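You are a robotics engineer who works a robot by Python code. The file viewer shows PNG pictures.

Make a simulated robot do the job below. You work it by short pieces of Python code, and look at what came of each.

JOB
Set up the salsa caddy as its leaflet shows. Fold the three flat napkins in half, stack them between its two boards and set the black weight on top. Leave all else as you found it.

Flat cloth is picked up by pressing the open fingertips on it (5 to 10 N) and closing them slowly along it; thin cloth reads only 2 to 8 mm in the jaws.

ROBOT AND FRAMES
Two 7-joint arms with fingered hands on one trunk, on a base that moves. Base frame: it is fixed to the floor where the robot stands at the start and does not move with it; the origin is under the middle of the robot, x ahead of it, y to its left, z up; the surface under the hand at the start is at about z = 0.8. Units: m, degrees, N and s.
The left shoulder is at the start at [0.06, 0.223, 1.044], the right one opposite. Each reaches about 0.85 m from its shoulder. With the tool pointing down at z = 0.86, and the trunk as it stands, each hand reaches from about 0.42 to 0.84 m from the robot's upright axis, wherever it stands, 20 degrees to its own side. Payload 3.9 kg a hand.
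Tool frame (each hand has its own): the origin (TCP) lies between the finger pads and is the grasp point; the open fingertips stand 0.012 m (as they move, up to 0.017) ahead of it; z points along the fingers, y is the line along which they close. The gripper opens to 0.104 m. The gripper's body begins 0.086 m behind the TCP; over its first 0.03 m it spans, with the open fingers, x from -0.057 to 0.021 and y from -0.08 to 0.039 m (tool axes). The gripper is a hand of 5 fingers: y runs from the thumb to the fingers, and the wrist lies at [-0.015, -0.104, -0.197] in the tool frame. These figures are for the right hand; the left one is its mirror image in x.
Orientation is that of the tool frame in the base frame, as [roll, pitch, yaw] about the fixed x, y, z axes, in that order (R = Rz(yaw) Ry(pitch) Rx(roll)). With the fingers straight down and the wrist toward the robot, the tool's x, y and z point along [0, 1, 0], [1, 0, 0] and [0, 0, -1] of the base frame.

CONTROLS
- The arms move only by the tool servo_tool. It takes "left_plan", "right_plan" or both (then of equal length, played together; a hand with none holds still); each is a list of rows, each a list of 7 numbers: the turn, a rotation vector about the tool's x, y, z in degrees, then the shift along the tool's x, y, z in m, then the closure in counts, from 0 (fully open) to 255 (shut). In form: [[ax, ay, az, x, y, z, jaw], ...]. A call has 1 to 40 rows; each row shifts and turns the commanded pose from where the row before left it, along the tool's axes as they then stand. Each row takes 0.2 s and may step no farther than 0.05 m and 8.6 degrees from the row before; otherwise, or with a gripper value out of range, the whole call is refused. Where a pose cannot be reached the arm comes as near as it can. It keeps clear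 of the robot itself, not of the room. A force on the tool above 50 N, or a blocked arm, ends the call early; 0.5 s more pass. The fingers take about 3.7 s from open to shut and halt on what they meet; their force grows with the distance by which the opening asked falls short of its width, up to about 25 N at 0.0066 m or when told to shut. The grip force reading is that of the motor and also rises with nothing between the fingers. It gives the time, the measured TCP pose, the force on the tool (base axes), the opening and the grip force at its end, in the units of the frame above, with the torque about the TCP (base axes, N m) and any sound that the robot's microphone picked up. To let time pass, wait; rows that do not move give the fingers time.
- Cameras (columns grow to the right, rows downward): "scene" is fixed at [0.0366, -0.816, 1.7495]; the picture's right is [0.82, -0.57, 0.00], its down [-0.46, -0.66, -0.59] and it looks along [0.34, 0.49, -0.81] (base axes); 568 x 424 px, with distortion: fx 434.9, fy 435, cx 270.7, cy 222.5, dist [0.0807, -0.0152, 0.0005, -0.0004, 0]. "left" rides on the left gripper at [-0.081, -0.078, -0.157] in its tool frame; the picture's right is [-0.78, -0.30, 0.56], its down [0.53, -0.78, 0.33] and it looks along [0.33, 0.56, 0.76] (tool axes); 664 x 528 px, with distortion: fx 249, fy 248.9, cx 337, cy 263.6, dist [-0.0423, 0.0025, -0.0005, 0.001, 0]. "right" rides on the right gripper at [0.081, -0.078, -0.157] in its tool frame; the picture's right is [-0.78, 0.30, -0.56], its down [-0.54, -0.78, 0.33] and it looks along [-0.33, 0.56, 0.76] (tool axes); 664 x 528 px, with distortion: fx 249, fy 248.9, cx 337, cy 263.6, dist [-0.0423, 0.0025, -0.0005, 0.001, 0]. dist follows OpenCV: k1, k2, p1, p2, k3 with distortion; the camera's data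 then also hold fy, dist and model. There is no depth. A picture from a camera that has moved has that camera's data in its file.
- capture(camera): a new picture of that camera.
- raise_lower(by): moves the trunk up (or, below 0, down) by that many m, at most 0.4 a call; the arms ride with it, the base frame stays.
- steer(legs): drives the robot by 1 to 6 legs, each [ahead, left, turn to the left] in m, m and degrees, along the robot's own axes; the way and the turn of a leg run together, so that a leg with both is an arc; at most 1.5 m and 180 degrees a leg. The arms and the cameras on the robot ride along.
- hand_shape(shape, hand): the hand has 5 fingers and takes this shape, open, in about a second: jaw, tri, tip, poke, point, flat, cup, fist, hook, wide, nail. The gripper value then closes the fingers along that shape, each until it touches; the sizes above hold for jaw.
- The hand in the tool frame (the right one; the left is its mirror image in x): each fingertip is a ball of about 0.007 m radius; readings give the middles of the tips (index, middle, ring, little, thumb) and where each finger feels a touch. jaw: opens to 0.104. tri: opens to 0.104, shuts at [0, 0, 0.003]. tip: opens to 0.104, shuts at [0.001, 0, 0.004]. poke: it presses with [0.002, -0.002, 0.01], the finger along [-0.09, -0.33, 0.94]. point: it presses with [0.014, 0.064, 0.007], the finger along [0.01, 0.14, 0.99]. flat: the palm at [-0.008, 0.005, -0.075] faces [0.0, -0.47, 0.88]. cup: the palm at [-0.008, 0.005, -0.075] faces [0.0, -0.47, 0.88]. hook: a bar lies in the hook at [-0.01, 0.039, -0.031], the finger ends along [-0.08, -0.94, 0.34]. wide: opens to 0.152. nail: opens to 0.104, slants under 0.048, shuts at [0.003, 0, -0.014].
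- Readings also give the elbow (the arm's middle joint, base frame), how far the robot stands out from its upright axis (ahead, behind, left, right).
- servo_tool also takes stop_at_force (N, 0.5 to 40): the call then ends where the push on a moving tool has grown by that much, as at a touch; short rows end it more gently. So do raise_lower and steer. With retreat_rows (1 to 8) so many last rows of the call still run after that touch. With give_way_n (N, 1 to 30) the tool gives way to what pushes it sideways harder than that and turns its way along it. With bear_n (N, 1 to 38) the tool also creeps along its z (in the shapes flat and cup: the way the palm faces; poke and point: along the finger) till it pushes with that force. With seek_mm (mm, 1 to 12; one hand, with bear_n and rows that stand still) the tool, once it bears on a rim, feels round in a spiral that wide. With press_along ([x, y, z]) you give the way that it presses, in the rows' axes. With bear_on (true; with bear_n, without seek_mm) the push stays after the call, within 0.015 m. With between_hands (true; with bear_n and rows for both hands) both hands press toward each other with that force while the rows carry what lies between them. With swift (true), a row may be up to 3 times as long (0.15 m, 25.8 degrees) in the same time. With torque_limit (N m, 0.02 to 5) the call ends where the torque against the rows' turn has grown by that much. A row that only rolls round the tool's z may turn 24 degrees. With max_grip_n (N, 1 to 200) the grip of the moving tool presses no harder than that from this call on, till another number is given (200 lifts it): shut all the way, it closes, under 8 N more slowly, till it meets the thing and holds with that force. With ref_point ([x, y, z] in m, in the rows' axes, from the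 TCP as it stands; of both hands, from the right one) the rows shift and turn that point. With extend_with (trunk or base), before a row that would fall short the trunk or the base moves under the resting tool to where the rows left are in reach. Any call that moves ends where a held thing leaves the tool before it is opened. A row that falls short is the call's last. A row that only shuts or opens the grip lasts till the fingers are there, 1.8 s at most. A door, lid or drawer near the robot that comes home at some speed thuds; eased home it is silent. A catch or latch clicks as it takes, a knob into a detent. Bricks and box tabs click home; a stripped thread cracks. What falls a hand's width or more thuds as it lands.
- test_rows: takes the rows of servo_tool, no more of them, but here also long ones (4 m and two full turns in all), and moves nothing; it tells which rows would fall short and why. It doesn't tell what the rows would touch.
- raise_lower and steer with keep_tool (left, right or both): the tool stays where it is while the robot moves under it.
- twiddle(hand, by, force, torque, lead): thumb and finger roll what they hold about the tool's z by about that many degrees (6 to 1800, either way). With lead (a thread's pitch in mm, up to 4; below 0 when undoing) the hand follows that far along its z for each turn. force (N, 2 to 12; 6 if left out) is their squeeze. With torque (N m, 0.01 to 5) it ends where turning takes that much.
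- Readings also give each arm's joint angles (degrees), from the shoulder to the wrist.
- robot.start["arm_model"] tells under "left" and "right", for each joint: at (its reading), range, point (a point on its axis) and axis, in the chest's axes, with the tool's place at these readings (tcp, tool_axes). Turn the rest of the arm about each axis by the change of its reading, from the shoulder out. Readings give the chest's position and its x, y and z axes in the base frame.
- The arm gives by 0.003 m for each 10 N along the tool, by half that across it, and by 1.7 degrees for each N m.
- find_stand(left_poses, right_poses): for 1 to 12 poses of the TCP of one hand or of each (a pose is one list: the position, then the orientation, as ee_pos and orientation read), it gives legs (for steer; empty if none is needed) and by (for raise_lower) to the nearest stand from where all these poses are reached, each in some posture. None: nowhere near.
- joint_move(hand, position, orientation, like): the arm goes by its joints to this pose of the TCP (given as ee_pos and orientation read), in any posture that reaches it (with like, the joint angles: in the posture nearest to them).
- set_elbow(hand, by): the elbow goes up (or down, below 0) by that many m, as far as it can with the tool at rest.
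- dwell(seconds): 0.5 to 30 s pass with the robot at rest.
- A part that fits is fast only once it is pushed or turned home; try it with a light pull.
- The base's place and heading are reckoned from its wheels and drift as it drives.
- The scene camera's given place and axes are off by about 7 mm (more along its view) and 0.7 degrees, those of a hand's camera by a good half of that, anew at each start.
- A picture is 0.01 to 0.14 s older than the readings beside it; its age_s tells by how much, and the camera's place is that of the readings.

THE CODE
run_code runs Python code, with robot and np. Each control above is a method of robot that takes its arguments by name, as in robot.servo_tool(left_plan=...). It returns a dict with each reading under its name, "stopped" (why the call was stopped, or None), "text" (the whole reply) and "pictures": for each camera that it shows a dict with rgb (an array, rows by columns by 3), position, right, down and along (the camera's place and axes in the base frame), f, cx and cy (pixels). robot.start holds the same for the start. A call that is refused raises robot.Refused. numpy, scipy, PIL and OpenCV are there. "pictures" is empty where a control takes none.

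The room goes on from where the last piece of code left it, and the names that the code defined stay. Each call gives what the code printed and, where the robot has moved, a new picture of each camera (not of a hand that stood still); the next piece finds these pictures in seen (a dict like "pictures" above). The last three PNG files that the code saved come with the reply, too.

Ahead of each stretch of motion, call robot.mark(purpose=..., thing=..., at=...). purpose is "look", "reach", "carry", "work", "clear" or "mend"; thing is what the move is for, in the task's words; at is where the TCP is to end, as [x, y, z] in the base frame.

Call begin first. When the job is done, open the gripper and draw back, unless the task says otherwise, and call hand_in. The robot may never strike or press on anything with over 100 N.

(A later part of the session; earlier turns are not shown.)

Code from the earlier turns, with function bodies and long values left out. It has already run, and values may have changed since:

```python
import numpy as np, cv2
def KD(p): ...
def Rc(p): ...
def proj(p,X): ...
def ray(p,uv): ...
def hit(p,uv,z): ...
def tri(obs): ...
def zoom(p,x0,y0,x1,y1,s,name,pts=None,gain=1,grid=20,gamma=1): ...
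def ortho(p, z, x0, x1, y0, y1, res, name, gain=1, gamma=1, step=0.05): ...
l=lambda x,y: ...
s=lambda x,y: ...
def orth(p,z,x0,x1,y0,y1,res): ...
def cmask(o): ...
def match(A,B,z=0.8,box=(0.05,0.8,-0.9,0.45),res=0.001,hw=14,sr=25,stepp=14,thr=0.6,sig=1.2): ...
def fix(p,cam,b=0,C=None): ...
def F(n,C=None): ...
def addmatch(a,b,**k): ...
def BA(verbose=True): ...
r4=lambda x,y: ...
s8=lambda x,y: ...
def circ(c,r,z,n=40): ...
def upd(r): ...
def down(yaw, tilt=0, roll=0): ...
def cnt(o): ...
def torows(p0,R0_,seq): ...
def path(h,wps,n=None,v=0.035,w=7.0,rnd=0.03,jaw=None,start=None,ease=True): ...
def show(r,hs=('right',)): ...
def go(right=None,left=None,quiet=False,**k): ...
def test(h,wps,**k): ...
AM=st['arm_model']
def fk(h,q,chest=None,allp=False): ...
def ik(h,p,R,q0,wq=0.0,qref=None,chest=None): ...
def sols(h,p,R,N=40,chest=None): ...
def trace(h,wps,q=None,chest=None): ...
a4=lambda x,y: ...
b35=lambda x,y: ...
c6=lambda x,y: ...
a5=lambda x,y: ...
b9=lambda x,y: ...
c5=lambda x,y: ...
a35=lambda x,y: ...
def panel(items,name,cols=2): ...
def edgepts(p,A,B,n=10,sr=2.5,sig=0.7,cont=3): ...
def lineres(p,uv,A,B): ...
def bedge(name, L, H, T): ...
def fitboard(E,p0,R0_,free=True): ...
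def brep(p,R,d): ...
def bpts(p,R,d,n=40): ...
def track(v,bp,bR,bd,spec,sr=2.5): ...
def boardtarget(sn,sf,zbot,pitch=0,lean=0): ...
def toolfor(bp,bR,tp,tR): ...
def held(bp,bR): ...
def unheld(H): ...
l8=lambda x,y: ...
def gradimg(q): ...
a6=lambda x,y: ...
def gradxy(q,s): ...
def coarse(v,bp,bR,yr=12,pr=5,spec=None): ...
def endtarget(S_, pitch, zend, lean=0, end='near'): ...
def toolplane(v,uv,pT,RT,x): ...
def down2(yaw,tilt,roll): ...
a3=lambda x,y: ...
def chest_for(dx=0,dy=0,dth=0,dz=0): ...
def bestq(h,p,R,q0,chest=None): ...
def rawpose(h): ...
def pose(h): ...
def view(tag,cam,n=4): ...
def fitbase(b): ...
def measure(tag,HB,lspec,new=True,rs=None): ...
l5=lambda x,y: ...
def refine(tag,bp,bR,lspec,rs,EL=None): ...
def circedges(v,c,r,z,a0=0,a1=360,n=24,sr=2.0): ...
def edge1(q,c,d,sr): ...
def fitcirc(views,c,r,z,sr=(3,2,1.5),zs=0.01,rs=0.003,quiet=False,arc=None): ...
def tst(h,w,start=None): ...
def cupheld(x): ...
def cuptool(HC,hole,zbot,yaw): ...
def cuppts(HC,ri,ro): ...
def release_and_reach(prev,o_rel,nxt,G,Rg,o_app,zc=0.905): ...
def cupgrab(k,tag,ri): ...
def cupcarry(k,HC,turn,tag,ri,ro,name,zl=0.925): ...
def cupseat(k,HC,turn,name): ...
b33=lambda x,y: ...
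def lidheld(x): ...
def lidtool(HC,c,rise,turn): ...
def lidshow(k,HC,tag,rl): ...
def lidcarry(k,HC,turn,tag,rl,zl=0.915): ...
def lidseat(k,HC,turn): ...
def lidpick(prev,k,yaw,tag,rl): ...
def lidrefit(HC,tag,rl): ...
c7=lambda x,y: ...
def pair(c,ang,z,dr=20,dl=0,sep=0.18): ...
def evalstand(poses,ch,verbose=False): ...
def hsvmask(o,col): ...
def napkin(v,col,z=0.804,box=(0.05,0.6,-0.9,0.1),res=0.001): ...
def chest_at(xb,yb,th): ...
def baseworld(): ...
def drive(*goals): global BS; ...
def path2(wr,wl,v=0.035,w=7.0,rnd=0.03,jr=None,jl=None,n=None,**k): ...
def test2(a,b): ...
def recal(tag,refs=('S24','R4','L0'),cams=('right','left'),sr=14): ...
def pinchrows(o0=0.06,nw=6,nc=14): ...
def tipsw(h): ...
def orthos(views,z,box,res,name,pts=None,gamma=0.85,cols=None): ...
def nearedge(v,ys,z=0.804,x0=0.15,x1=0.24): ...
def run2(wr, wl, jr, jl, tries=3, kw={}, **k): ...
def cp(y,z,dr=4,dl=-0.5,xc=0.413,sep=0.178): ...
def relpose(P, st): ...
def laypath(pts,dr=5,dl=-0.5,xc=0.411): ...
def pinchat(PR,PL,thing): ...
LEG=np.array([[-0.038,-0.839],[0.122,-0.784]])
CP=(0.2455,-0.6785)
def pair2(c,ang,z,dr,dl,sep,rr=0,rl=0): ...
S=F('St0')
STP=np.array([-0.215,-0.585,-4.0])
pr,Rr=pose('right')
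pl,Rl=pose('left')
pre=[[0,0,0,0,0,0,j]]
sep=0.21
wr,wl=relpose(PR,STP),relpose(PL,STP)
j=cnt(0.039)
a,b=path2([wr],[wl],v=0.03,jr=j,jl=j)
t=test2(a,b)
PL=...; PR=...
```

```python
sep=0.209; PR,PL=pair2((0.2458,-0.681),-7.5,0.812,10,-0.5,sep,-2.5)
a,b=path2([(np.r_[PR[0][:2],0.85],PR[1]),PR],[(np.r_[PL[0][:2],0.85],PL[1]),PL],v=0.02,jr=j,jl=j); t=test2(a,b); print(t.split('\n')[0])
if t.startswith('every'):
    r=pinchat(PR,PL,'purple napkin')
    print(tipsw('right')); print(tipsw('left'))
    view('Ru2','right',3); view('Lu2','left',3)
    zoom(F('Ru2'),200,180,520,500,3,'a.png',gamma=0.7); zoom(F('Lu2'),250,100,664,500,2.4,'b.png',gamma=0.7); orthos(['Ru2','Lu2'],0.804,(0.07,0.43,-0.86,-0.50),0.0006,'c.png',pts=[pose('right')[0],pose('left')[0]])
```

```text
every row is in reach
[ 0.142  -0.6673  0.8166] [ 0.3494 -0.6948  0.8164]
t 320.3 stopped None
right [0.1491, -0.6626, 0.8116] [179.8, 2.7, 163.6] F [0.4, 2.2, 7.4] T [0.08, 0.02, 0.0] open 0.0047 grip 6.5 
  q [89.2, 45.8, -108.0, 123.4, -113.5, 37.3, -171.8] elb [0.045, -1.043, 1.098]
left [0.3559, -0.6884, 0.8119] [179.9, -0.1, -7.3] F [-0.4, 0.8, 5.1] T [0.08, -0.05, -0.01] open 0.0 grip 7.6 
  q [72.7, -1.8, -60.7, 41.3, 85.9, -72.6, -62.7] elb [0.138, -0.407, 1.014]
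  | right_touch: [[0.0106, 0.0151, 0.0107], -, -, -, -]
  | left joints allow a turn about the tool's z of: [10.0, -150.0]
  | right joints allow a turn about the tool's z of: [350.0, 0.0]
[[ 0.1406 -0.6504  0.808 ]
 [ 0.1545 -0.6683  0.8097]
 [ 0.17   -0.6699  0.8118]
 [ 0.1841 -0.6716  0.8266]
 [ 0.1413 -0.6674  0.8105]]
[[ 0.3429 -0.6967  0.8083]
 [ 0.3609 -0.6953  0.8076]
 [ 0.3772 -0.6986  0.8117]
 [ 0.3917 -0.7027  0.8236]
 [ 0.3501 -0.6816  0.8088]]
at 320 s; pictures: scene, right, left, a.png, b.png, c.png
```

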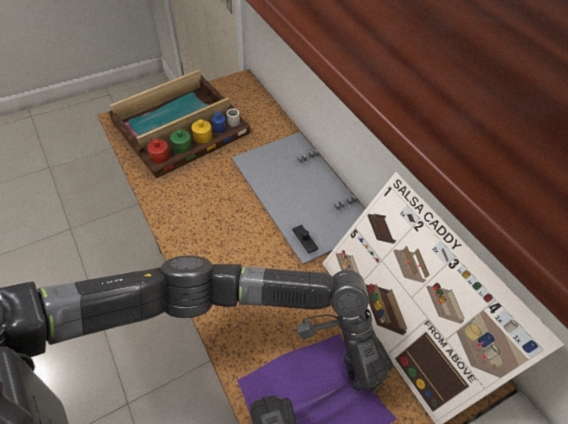

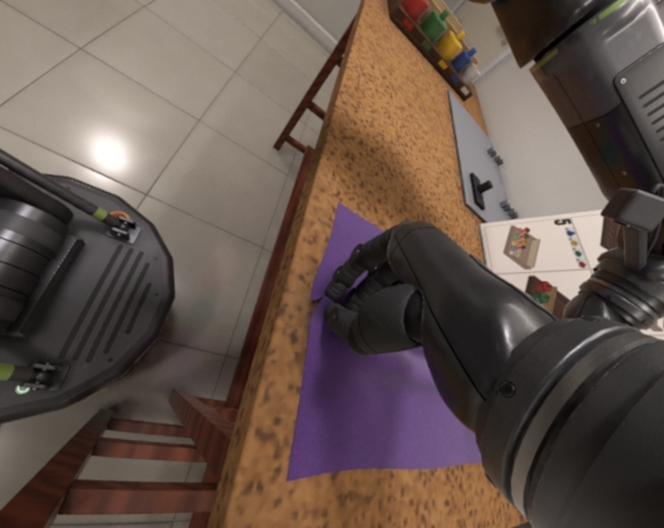

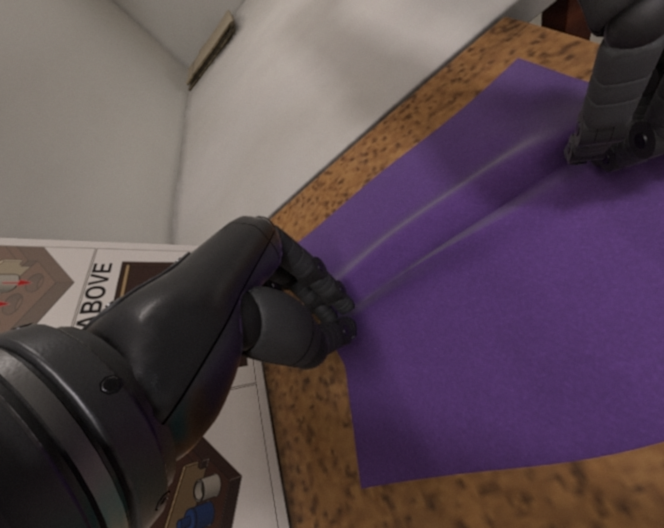

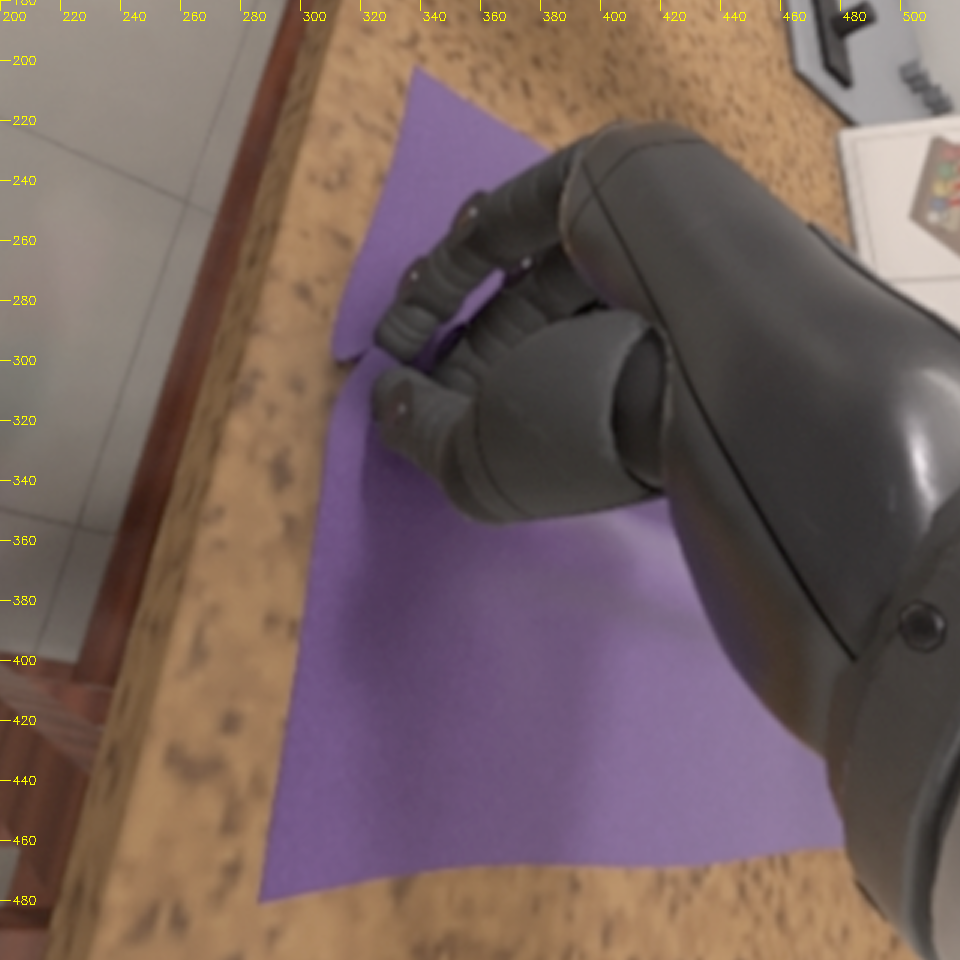

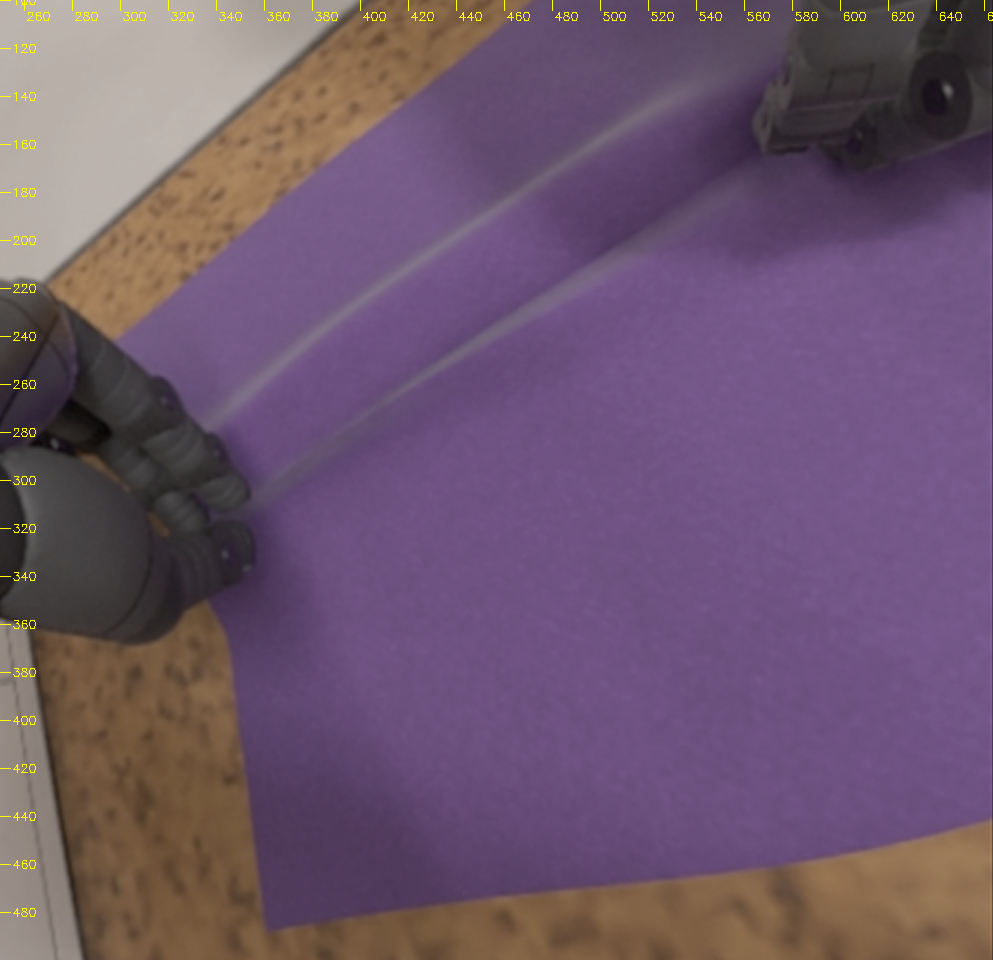

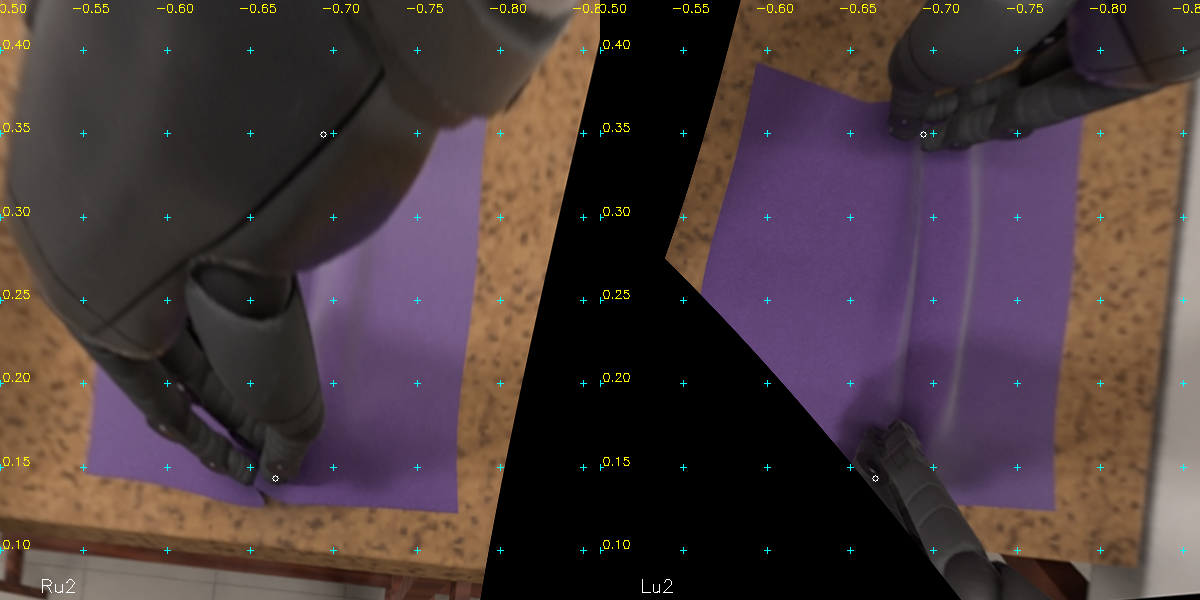

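```python
pr,Rr=pose('right'); pl,Rl=pose('left'); sep=np.linalg.norm((pl-pr)[:2])+0.001; print(sep)
STC=np.array([-0.025,0.08,6.5]); XC=0.40
PR,PL=pair2((XC,0.22),1.8,1.02,9,-0.5,sep,-1.5)
robot.mark(purpose='carry',thing='purple napkin',at=PR[0].tolist())
wr,wl=relpose(PR,STC),relpose(PL,STC); print(wr[0],wl[0])
u1=np.array([0,0.008,0.05]); u2=np.array([0,0.04,0.125])
a,b=path2([(pr+u1,Rr),(pr+u2,Rr),wr],[(pl+u1,Rl),(pl+u2,Rl),wl],v=0.018,jr=255,jl=255); t=test2(a,b); print(len(a),t.split('\n')[0])
if t.startswith('every'):
    r=go(right=a,left=b)
    view('Ru3','right',3); view('Lu3','left',3)
    zoom(F('Ru3'),230,250,470,440,4.2,'a.png',gamma=0.7); zoom(F('Lu3'),290,110,664,400,2.8,'b.png',gamma=0.7)
```

```text
0.2094031669625008
[ 0.1284 -0.5072  1.02  ] [ 0.3357 -0.5366  1.02  ]
20 every row is in reach
t 325.4 stopped None
right [0.133, -0.5056, 1.0164] [-179.9, 1.6, 163.5] F [0.0, 0.3, -0.6] T [-0.01, -0.01, -0.02] open 0.0025 grip 6.9 
  q [112.0, 18.9, -90.3, 115.6, -89.4, 54.1, -154.4] elb [0.112, -0.912, 1.221]
left [0.339, -0.5316, 1.0172] [179.8, 0.1, -7.8] F [-0.1, -0.1, -0.2] T [-0.02, -0.01, 0.0] open 0.0 grip 7.6 
  q [83.9, 21.6, -50.4, 68.2, 96.2, -95.6, -49.3] elb [0.144, -0.273, 1.082]
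  | left joints allow a turn about the tool's z of: [40.0, -220.0]
  | right joints allow a turn about the tool's z of: [150.0, -10.0]
at 326 s; pictures: scene, right, left, a.png, b.png
```

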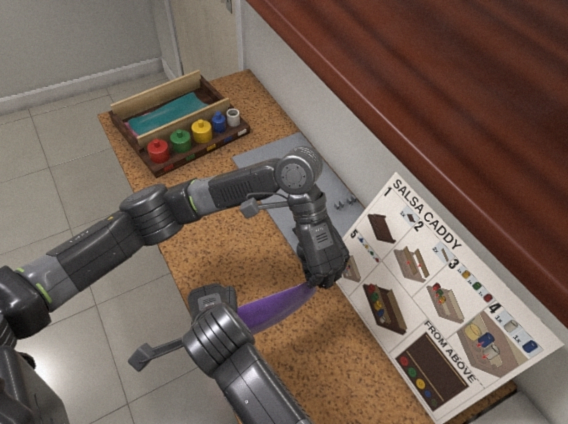

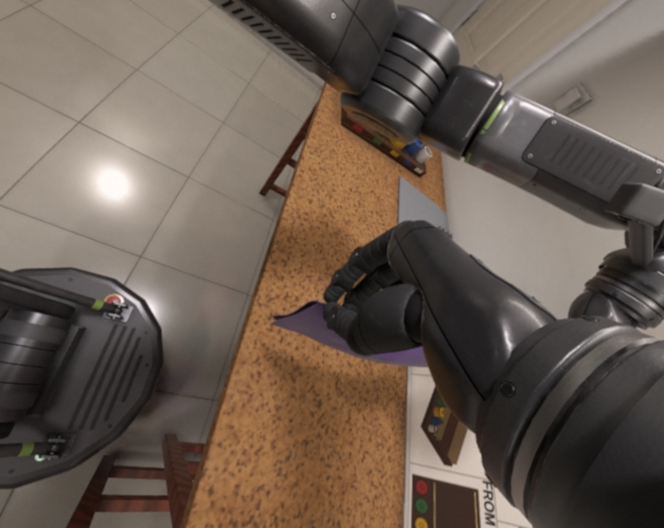

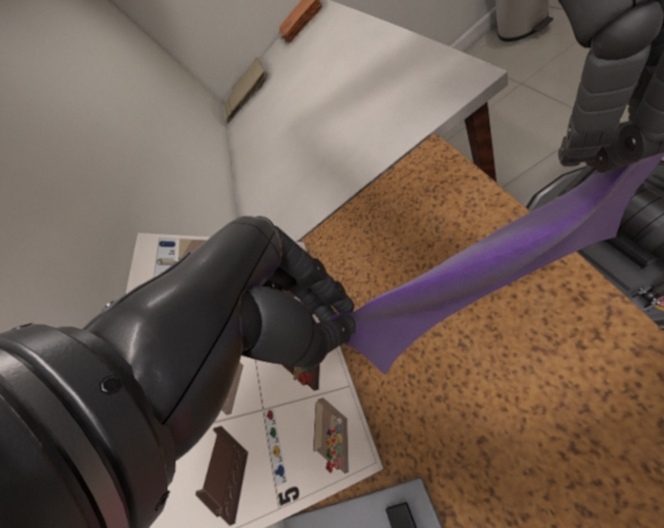

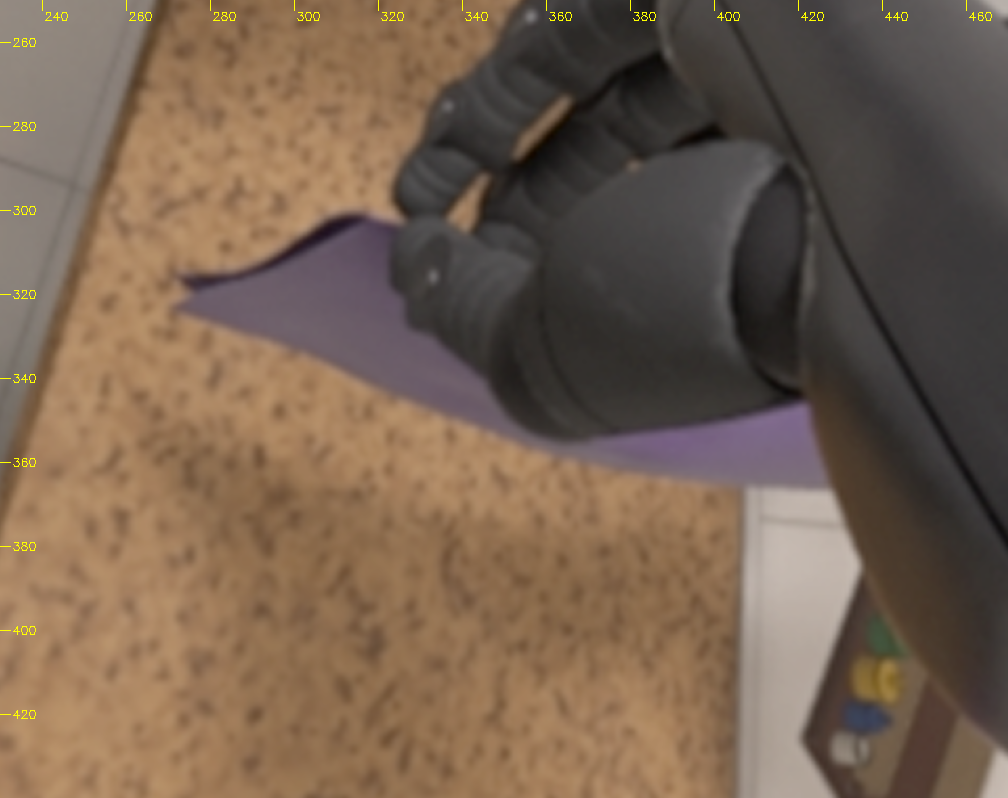

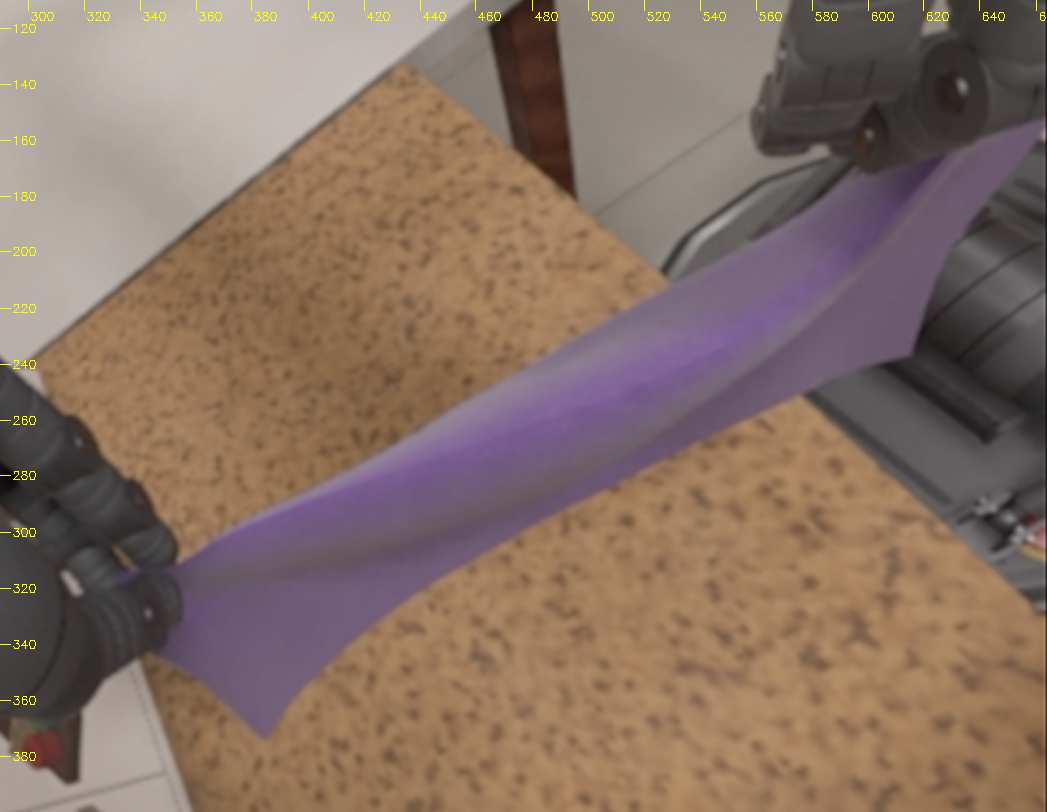

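```python
r=drive(STC); show(r,('right','left'))
recal('c9',refs=('St0','S24','Rc6'))
print(pose('right')[0],pose('left')[0],baseworld())
Rv=F('Rc9'); Lv=F('Lc9')
for uv in [(271,324),(272,316),(340,350),(400,364)]:
    print('R',uv,[np.round(hit(Rv,uv,z),3).tolist() for z in (0.90,0.915)])
for uv in [(385,374),(430,327),(520,280),(616,237)]:
    print('L',uv,[np.round(hit(Lv,uv,z),3).tolist() for z in (0.90,0.915)])
print(tri([(Rv,(272,316)),(Lv,(616,237))]))
```

```text
legs [[0.204, 0.663, 9.851]] stopped stopped in leg 1: the held thing left the tool; the commanded pose is now the measured one base [-0.0342  0.0616  6.7493]
t 330.5 stopped stopped in leg 1: the held thing left the tool; the commanded pose is now the measured one
right [0.2812, 0.2025, 1.0158] [-179.5, 1.4, 173.7] F [0.1, 0.4, -0.6] T [-0.01, 0.01, 0.0] open 0.0 grip 6.9 
  q [112.0, 18.7, -90.3, 115.4, -89.0, 54.4, -154.6] elb [0.332, -0.2, 1.221]
left [0.4888, 0.2137, 1.0171] [179.8, 0.1, 2.4] F [-0.2, -0.1, 0.1] T [0.02, -0.03, 0.0] open 0.0 grip 7.1 
  q [83.9, 21.6, -50.4, 68.1, 96.2, -95.5, -49.3] elb [0.251, 0.434, 1.082]
  | stopped in leg 1: the held thing left the tool; the commanded pose is now the measured one
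Rc9 St0 244 med [ 0.8683 -0.4855] mad [0.8708 0.505 ]
Rc9 S24 156 med [ 0.8852 -0.5512] mad [0.8852 0.5585]
Rc9 Rc6 218 med [-0.0225  0.0448] mad [0.0705 0.0951]
Lc9 St0 648 med [-0.2793  0.1091] mad [0.307  0.2497]
Lc9 S24 179 med [-0.3084  0.4514] mad [0.7338 0.6263]
Lc9 Rc6 73 med [-1.613   0.3448] mad [1.613  0.3656]
base 8 [ 0.0027  0.0004 -0.0181] [0.0001 0.0001 0.0002]
[0.2875 0.1978 1.0158] [0.4953 0.2052 1.0171] [-0.0352  0.0628  6.5622]
R (271, 324) [[0.28, 0.199, 0.9], [0.275, 0.195, 0.915]]
R (272, 316) [[0.278, 0.208, 0.9], [0.274, 0.204, 0.915]]
R (340, 350) [[0.38, 0.199, 0.9], [0.37, 0.195, 0.915]]
R (400, 364) [[0.494, 0.21, 0.9], [0.477, 0.205, 0.915]]
L (385, 374) [[0.525, 0.242, 0.9], [0.519, 0.244, 0.915]]
L (430, 327) [[0.459, 0.217, 0.9], [0.457, 0.221, 0.915]]
L (520, 280) [[0.365, 0.214, 0.9], [0.368, 0.217, 0.915]]
L (616, 237) [[0.285, 0.217, 0.9], [0.293, 0.22, 0.915]]
(array([0.2809, 0.2128, 0.8883]), [array([-0.3, -1.4]), array([-2.6, -0.6])])
at 331 s; pictures: scene, right, left
```

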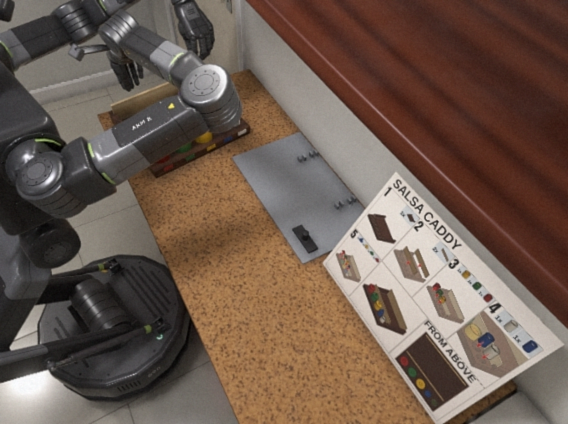

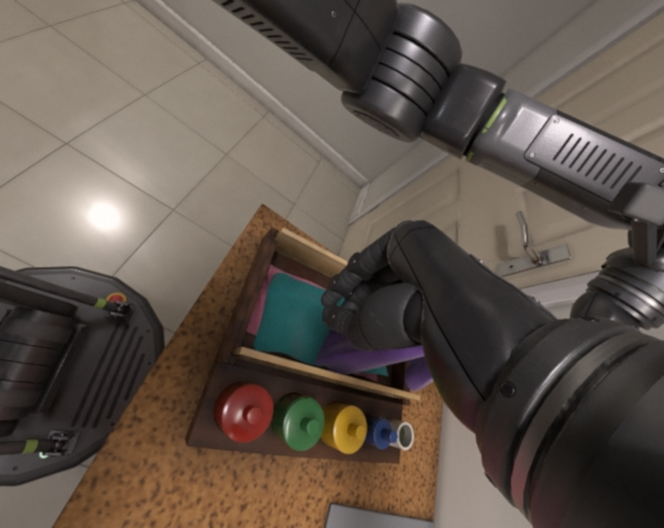

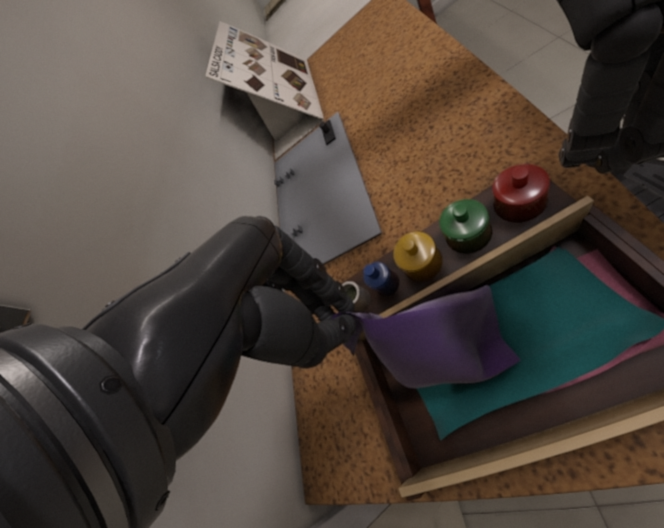

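```python
view('Rc9','right',6); view('Lc9','left',6); view('Sc9','scene',4)
zoom(F('Rc9'),280,300,460,420,5.5,'a.png',gamma=0.6); zoom(F('Lc9'),320,250,560,440,4.4,'b.png',gamma=0.55); zoom(F('Sc9'),90,0,260,180,5,'c.png',gamma=0.7)
print(tipsw('left'))
```

```text
[[0.4891 0.2017 1.0135]
 [0.5066 0.2061 1.0128]
 [0.5233 0.2055 1.0169]
 [0.5383 0.2039 1.0286]
 [0.4943 0.2156 1.0142]]
at 331 s; pictures: a.png, b.png, c.png
```

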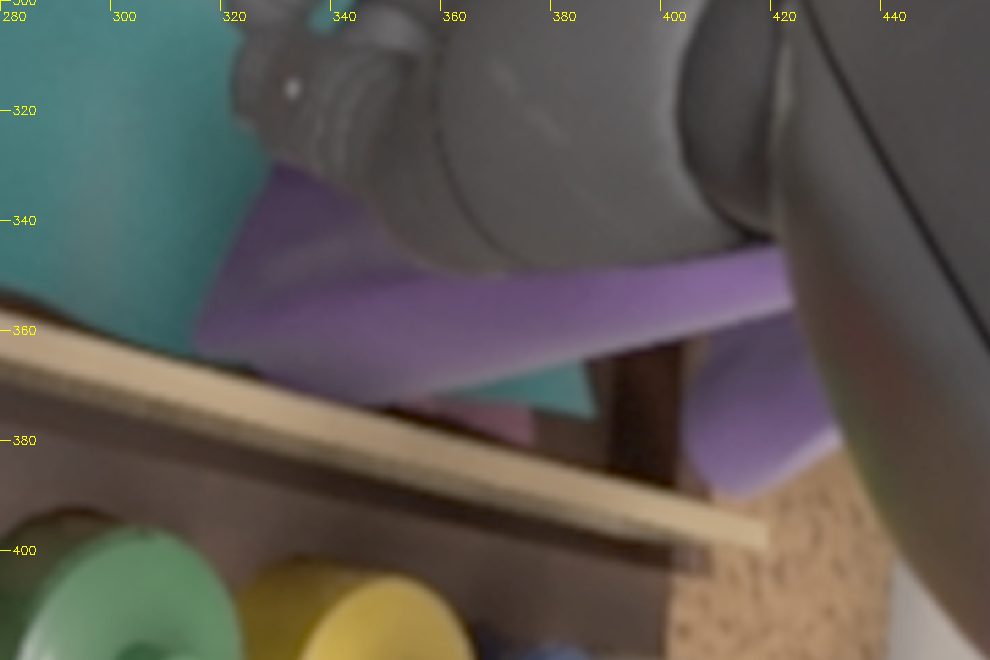

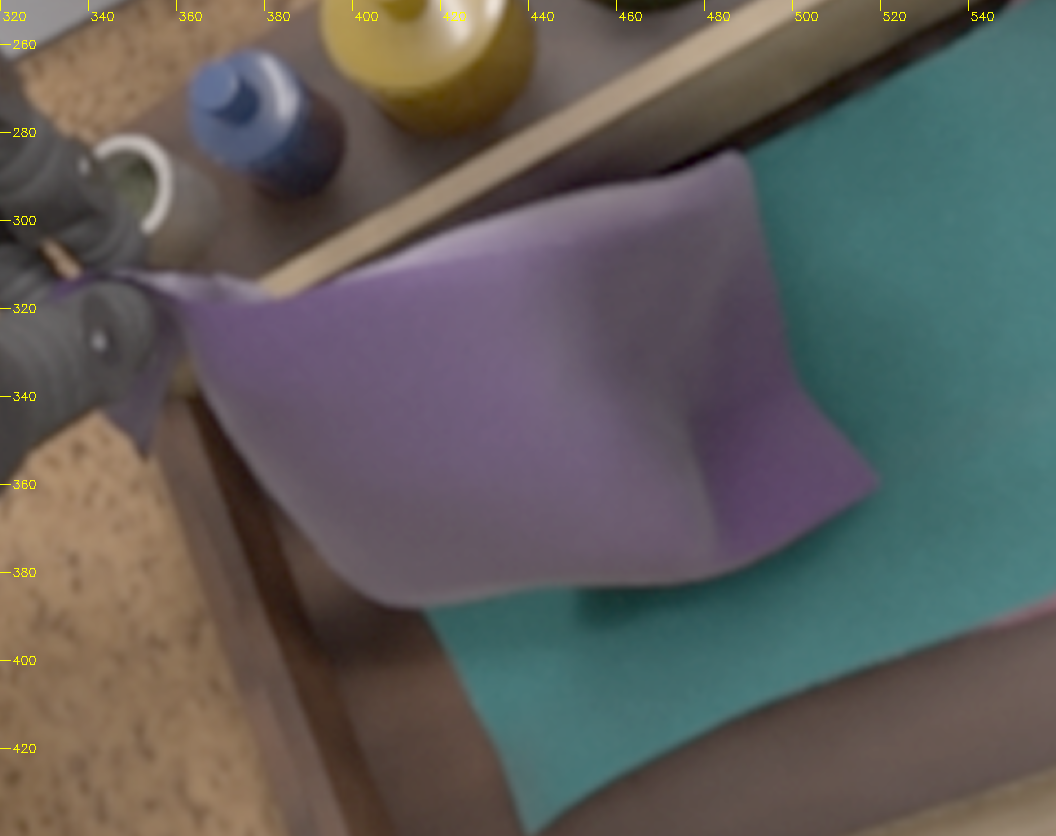

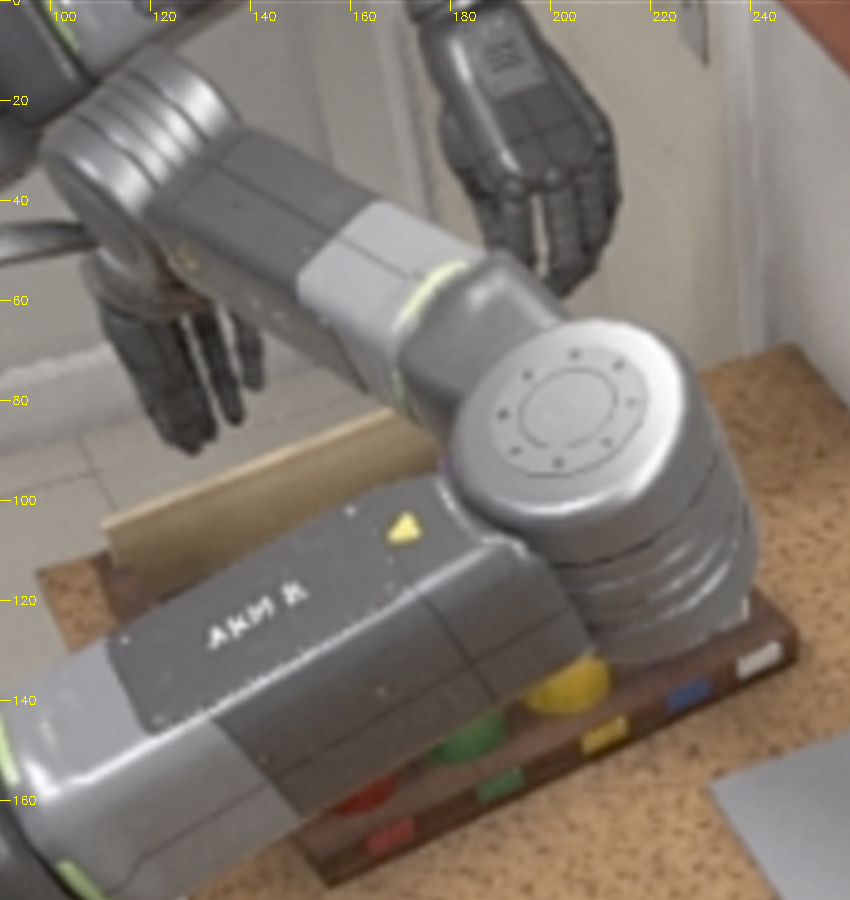

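```python
Rv=F('Rc9'); Lv=F('Lc9')
A=tri([(Rv,(315.5,362)),(Lv,(489,285))]); print('fold end',A)
for z in (0.825,0.83,0.84,0.86): print(z,'corner',hit(Lv,(519.5,360),z),'kink',hit(Lv,(501,336),z),'side',hit(Lv,(483,378),z),hit(Lv,(410,388),z+0.05),'R',hit(Rv,(330,330),z))
print(Lv['position'],Rv['position'])
for z in (0.88,0.90,0.92): print(z,hit(Rv,(412,390),z),hit(Rv,(404,374),z),hit(Lv,(353,354),z))
```

```text
fold end (array([0.3842, 0.1862, 0.8352]), [array([-0.3, -0.8]), array([-1. , -0.5])])
0.825 corner [0.4008 0.2725 0.825 ] kink [0.4035 0.2431 0.825 ] side [0.4441 0.2763 0.825 ] [0.5133 0.2618 0.875 ] R [0.4036 0.2421 0.825 ]
0.83 corner [0.401  0.2726 0.83  ] kink [0.4036 0.2436 0.83  ] side [0.4437 0.2763 0.83  ] [0.5116 0.2621 0.88  ] R [0.4006 0.2405 0.83  ]
0.84 corner [0.4014 0.2728 0.84  ] kink [0.404  0.2447 0.84  ] side [0.4428 0.2764 0.84  ] [0.5083 0.2627 0.89  ] R [0.3946 0.2374 0.84  ]
0.86 corner [0.4021 0.2732 0.86  ] kink [0.4046 0.2467 0.86  ] side [0.4411 0.2766 0.86  ] [0.5016 0.2639 0.91  ] R [0.3826 0.2311 0.86  ]
[0.4143 0.2793 1.1731] [0.1911 0.131  1.1788]
0.88 [0.5483 0.1822 0.88  ] [0.5266 0.2023 0.88  ] [0.5656 0.2031 0.88  ]
0.9 [0.5244 0.1788 0.9   ] [0.5041 0.1975 0.9   ] [0.5553 0.2083 0.9   ]
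0.92 [0.5005 0.1753 0.92  ] [0.4817 0.1927 0.92  ] [0.5449 0.2135 0.92  ]
at 331 s; pictures: none, as the robot has not moved
```

```python
pr,Rr=pose('right'); pl,Rl=pose('left')
robot.mark(purpose='mend',thing='purple napkin',at=[0.385,0.225,1.11])
wr=[(np.array([0.30,0.10,1.0]),down(80)),(np.array([0.335,-0.02,0.97]),down(72))]
wl=[(np.array([0.46,0.215,1.045]),Rl),(np.array([0.40,0.225,1.09]),Rl),(np.array([0.385,0.225,1.11]),Rl)]
a,b=path2(wr,wl,v=0.02,jr=cnt(0.039),jl=255); t=test2(a,b); print(len(a),t.split('\n')[0])
if t.startswith('every'):
    r=go(right=a,left=b)
    view('Rm1','right',4); view('Lm1','left',4); view('Sm1','scene',4)
```

```text
15 every row is in reach
t 335.9 stopped None
right [0.3312, -0.0162, 0.9695] [-179.9, 0.0, 161.6] F [0.0, 0.5, -0.4] T [-0.04, 0.0, -0.01] open 0.0394 grip 0.1 
  q [92.1, 61.6, -78.2, 131.7, -88.9, 61.4, -172.6] elb [0.23, -0.408, 1.124]
left [0.3776, 0.2314, 1.1103] [179.8, 0.1, 2.4] F [-0.3, 0.0, -0.1] T [-0.01, -0.05, 0.01] open 0.0 grip 7.4 
  q [86.7, 32.1, -42.8, 92.3, 107.0, -102.1, -29.1] elb [0.22, 0.486, 1.104]
  | left joints allow a turn about the tool's z of: [110.0, -230.0]
  | right joints allow a turn about the tool's z of: [360.0, 0.0]
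at 340 s; pictures: scene, right, left
```

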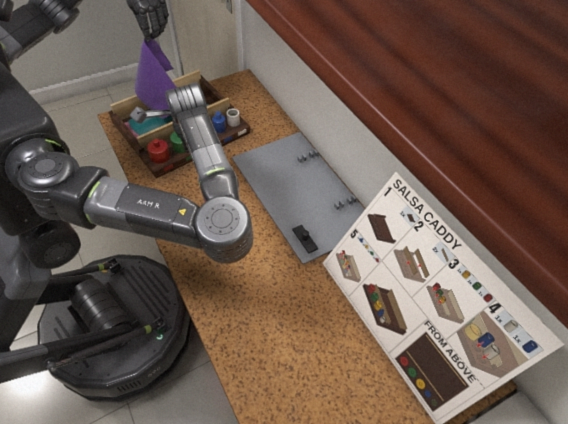

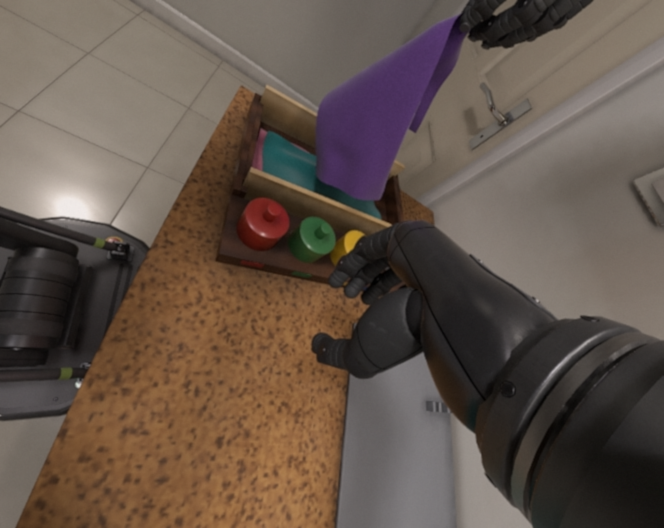

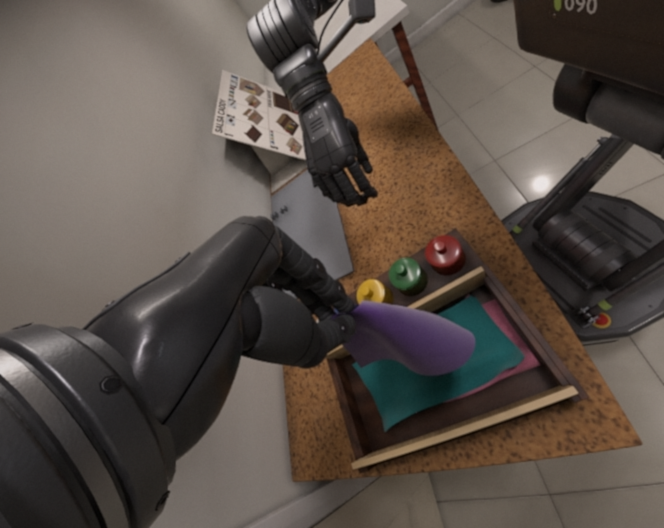

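```python
view('Rm1','right',8); view('Lm1','left',8); view('Sm1','scene',8)
zoom(F('Rm1'),290,0,500,220,4.6,'a.png',gamma=0.55); zoom(F('Lm1'),320,270,500,400,5.5,'b.png',gamma=0.55); zoom(F('Sm1'),110,20,200,130,9,'c.png',gamma=0.6)
```

```text
at 340 s; pictures: a.png, b.png, c.png
```

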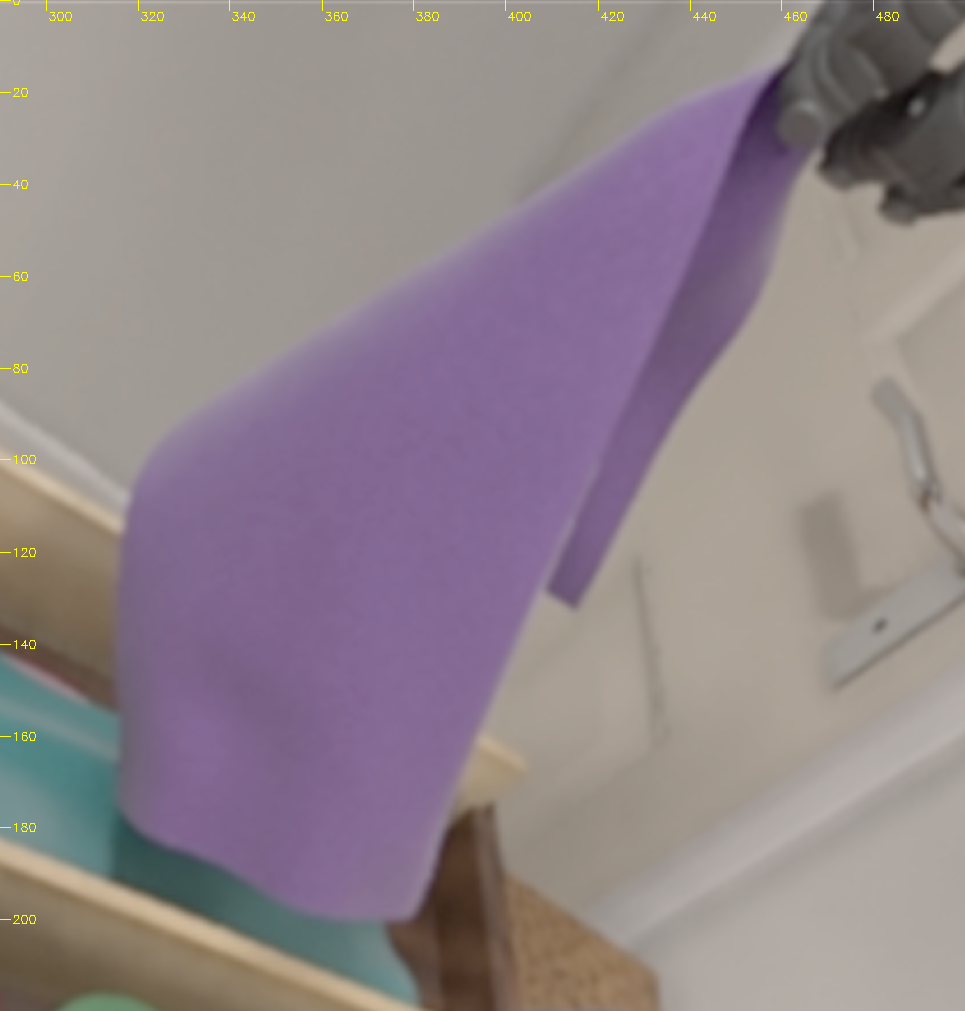

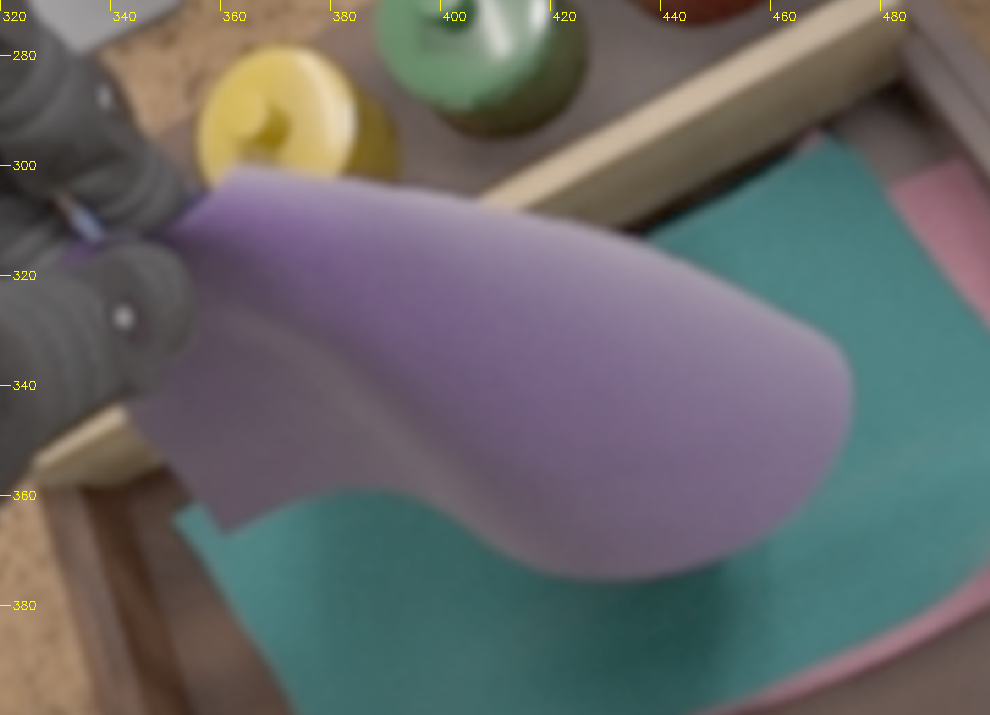

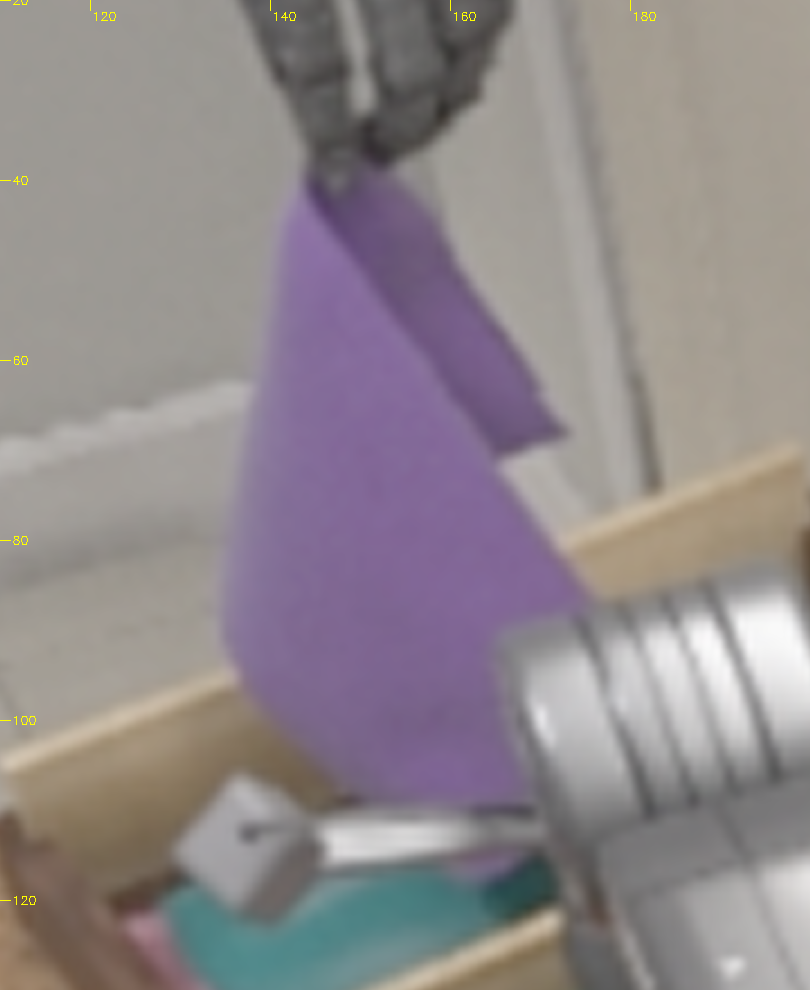

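```python
Rv=F('Rm1'); Lv=F('Lm1'); Sv=F('Sm1'); P0=pose('left')[0]+[0,0.003,-0.003]; print(P0)
print('far corner',tri([(Rv,(415,132)),(Lv,(361,367)),(Sv,(173,68))]))
print('hem flute',tri([(Rv,(320,103)),(Lv,(474,338)),(Sv,(134.5,90))]))
for uv in [(317,178),(335,186),(358,199),(380,199)]:
    print(uv,tri([(Rv,uv),(Sv,(163,118))]))
    d=ray(Rv,uv)[0]
    print('   ',[(np.round(Rv['position']+d*t,3).tolist(),round(float(np.linalg.norm(Rv['position']+d*t-P0)),3)) for t in (0.36,0.39,0.42,0.45)])
zoom(Rv,300,150,410,215,9,'a.png',gamma=0.55)
```

```text
[0.3844 0.228  1.1073]
far corner (array([0.4418, 0.2434, 0.9912]), [array([-3.3, -0.6]), array([-1.4, -1.1]), array([ 0.7, -1. ])])
hem flute (array([0.3191, 0.2581, 0.9492]), [array([ 1.4, -3.1]), array([-0.5,  0.6]), array([0.5, 1.6])])
(317, 178) (array([0.3687, 0.2228, 0.8555]), [array([ 0.3, -0.2]), array([0. , 0.1])])
    [([0.347, 0.177, 0.899], 0.218), ([0.356, 0.197, 0.879], 0.232), ([0.366, 0.218, 0.86], 0.249), ([0.376, 0.238, 0.84], 0.268)]
(335, 186) (array([0.3295, 0.0989, 0.9686]), [array([-2.7,  3.3]), array([-0.3, -1.6])])
    [([0.372, 0.17, 0.906], 0.21), ([0.384, 0.19, 0.887], 0.223), ([0.395, 0.21, 0.868], 0.24), ([0.407, 0.23, 0.849], 0.259)]
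(358, 199) (array([0.3068, 0.029 , 1.0314]), [array([-5.6,  7.6]), array([-0.6, -2.5])])
    [([0.404, 0.157, 0.915], 0.206), ([0.419, 0.176, 0.897], 0.219), ([0.434, 0.194, 0.879], 0.236), ([0.448, 0.213, 0.861], 0.255)]
(380, 199) (array([0.2967, 0.0019, 1.0591]), [array([-9.6, 16.9]), array([-1.6, -3.8])])
    [([0.428, 0.155, 0.935], 0.192), ([0.444, 0.174, 0.918], 0.206), ([0.461, 0.193, 0.901], 0.223), ([0.478, 0.211, 0.885], 0.242)]
at 340 s; pictures: a.png
```

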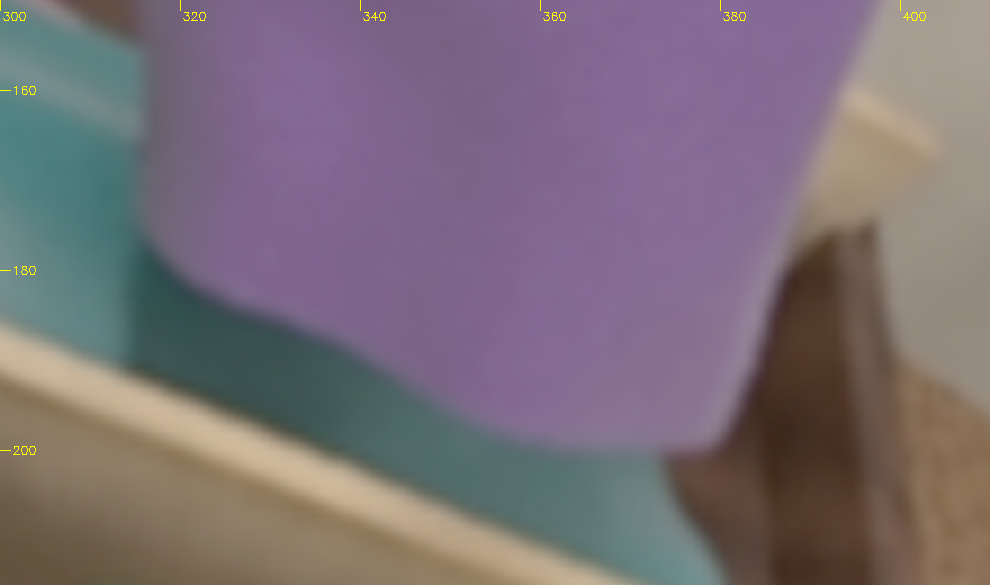

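```python
pl,Rl=pose('left'); print(AM['left']['range'],AM['right']['range'])
for rl in (45,60,70):
    for yaw in (-88,-100):
        Rt=down(yaw,0,rl); print(rl,yaw,np.round(Rt.apply([0,0,1]),2),tst('left',[((0.44,0.24,1.115),down(yaw,0,rl/2)),((0.48,0.245,1.12),Rt)]))
for rr in (-30,-45,-60):
    Rt=down(88,0,rr); print(rr,np.round(Rt.apply([0,0,1]),2),tst('right',[((0.33,0.12,0.97),down(80,0,rr/2)),((0.33,0.24,0.96),Rt),((0.38,0.245,0.93),Rt)]))
```

```text
[[-66.0, 170.0], [-23.0, 147.0], [-147.0, 147.0], [2.0, 144.0], [-164.0, 164.0], [-115.0, 115.0], [-172.0, 172.0]] [[-66.0, 170.0], [-23.0, 147.0], [-147.0, 147.0], [2.0, 144.0], [-164.0, 164.0], [-115.0, 115.0], [-172.0, 172.0]]
45 -88 [ 0.71  0.02 -0.71] every row is in reach
45 -100 [ 0.7  -0.12 -0.71] every row is in reach
60 -88 [ 0.87  0.03 -0.5 ] every row is in reach
60 -100 [ 0.85 -0.15 -0.5 ] every row is in reach
70 -88 [ 0.94  0.03 -0.34] every row is in reach
70 -100 [ 0.93 -0.16 -0.34] every row is in reach
-30 [ 0.5  -0.02 -0.87] every row is in reach
-45 [ 0.71 -0.02 -0.71] every row is in reach
-60 [ 0.87 -0.03 -0.5 ] every row is in reach
at 340 s; pictures: scene
```

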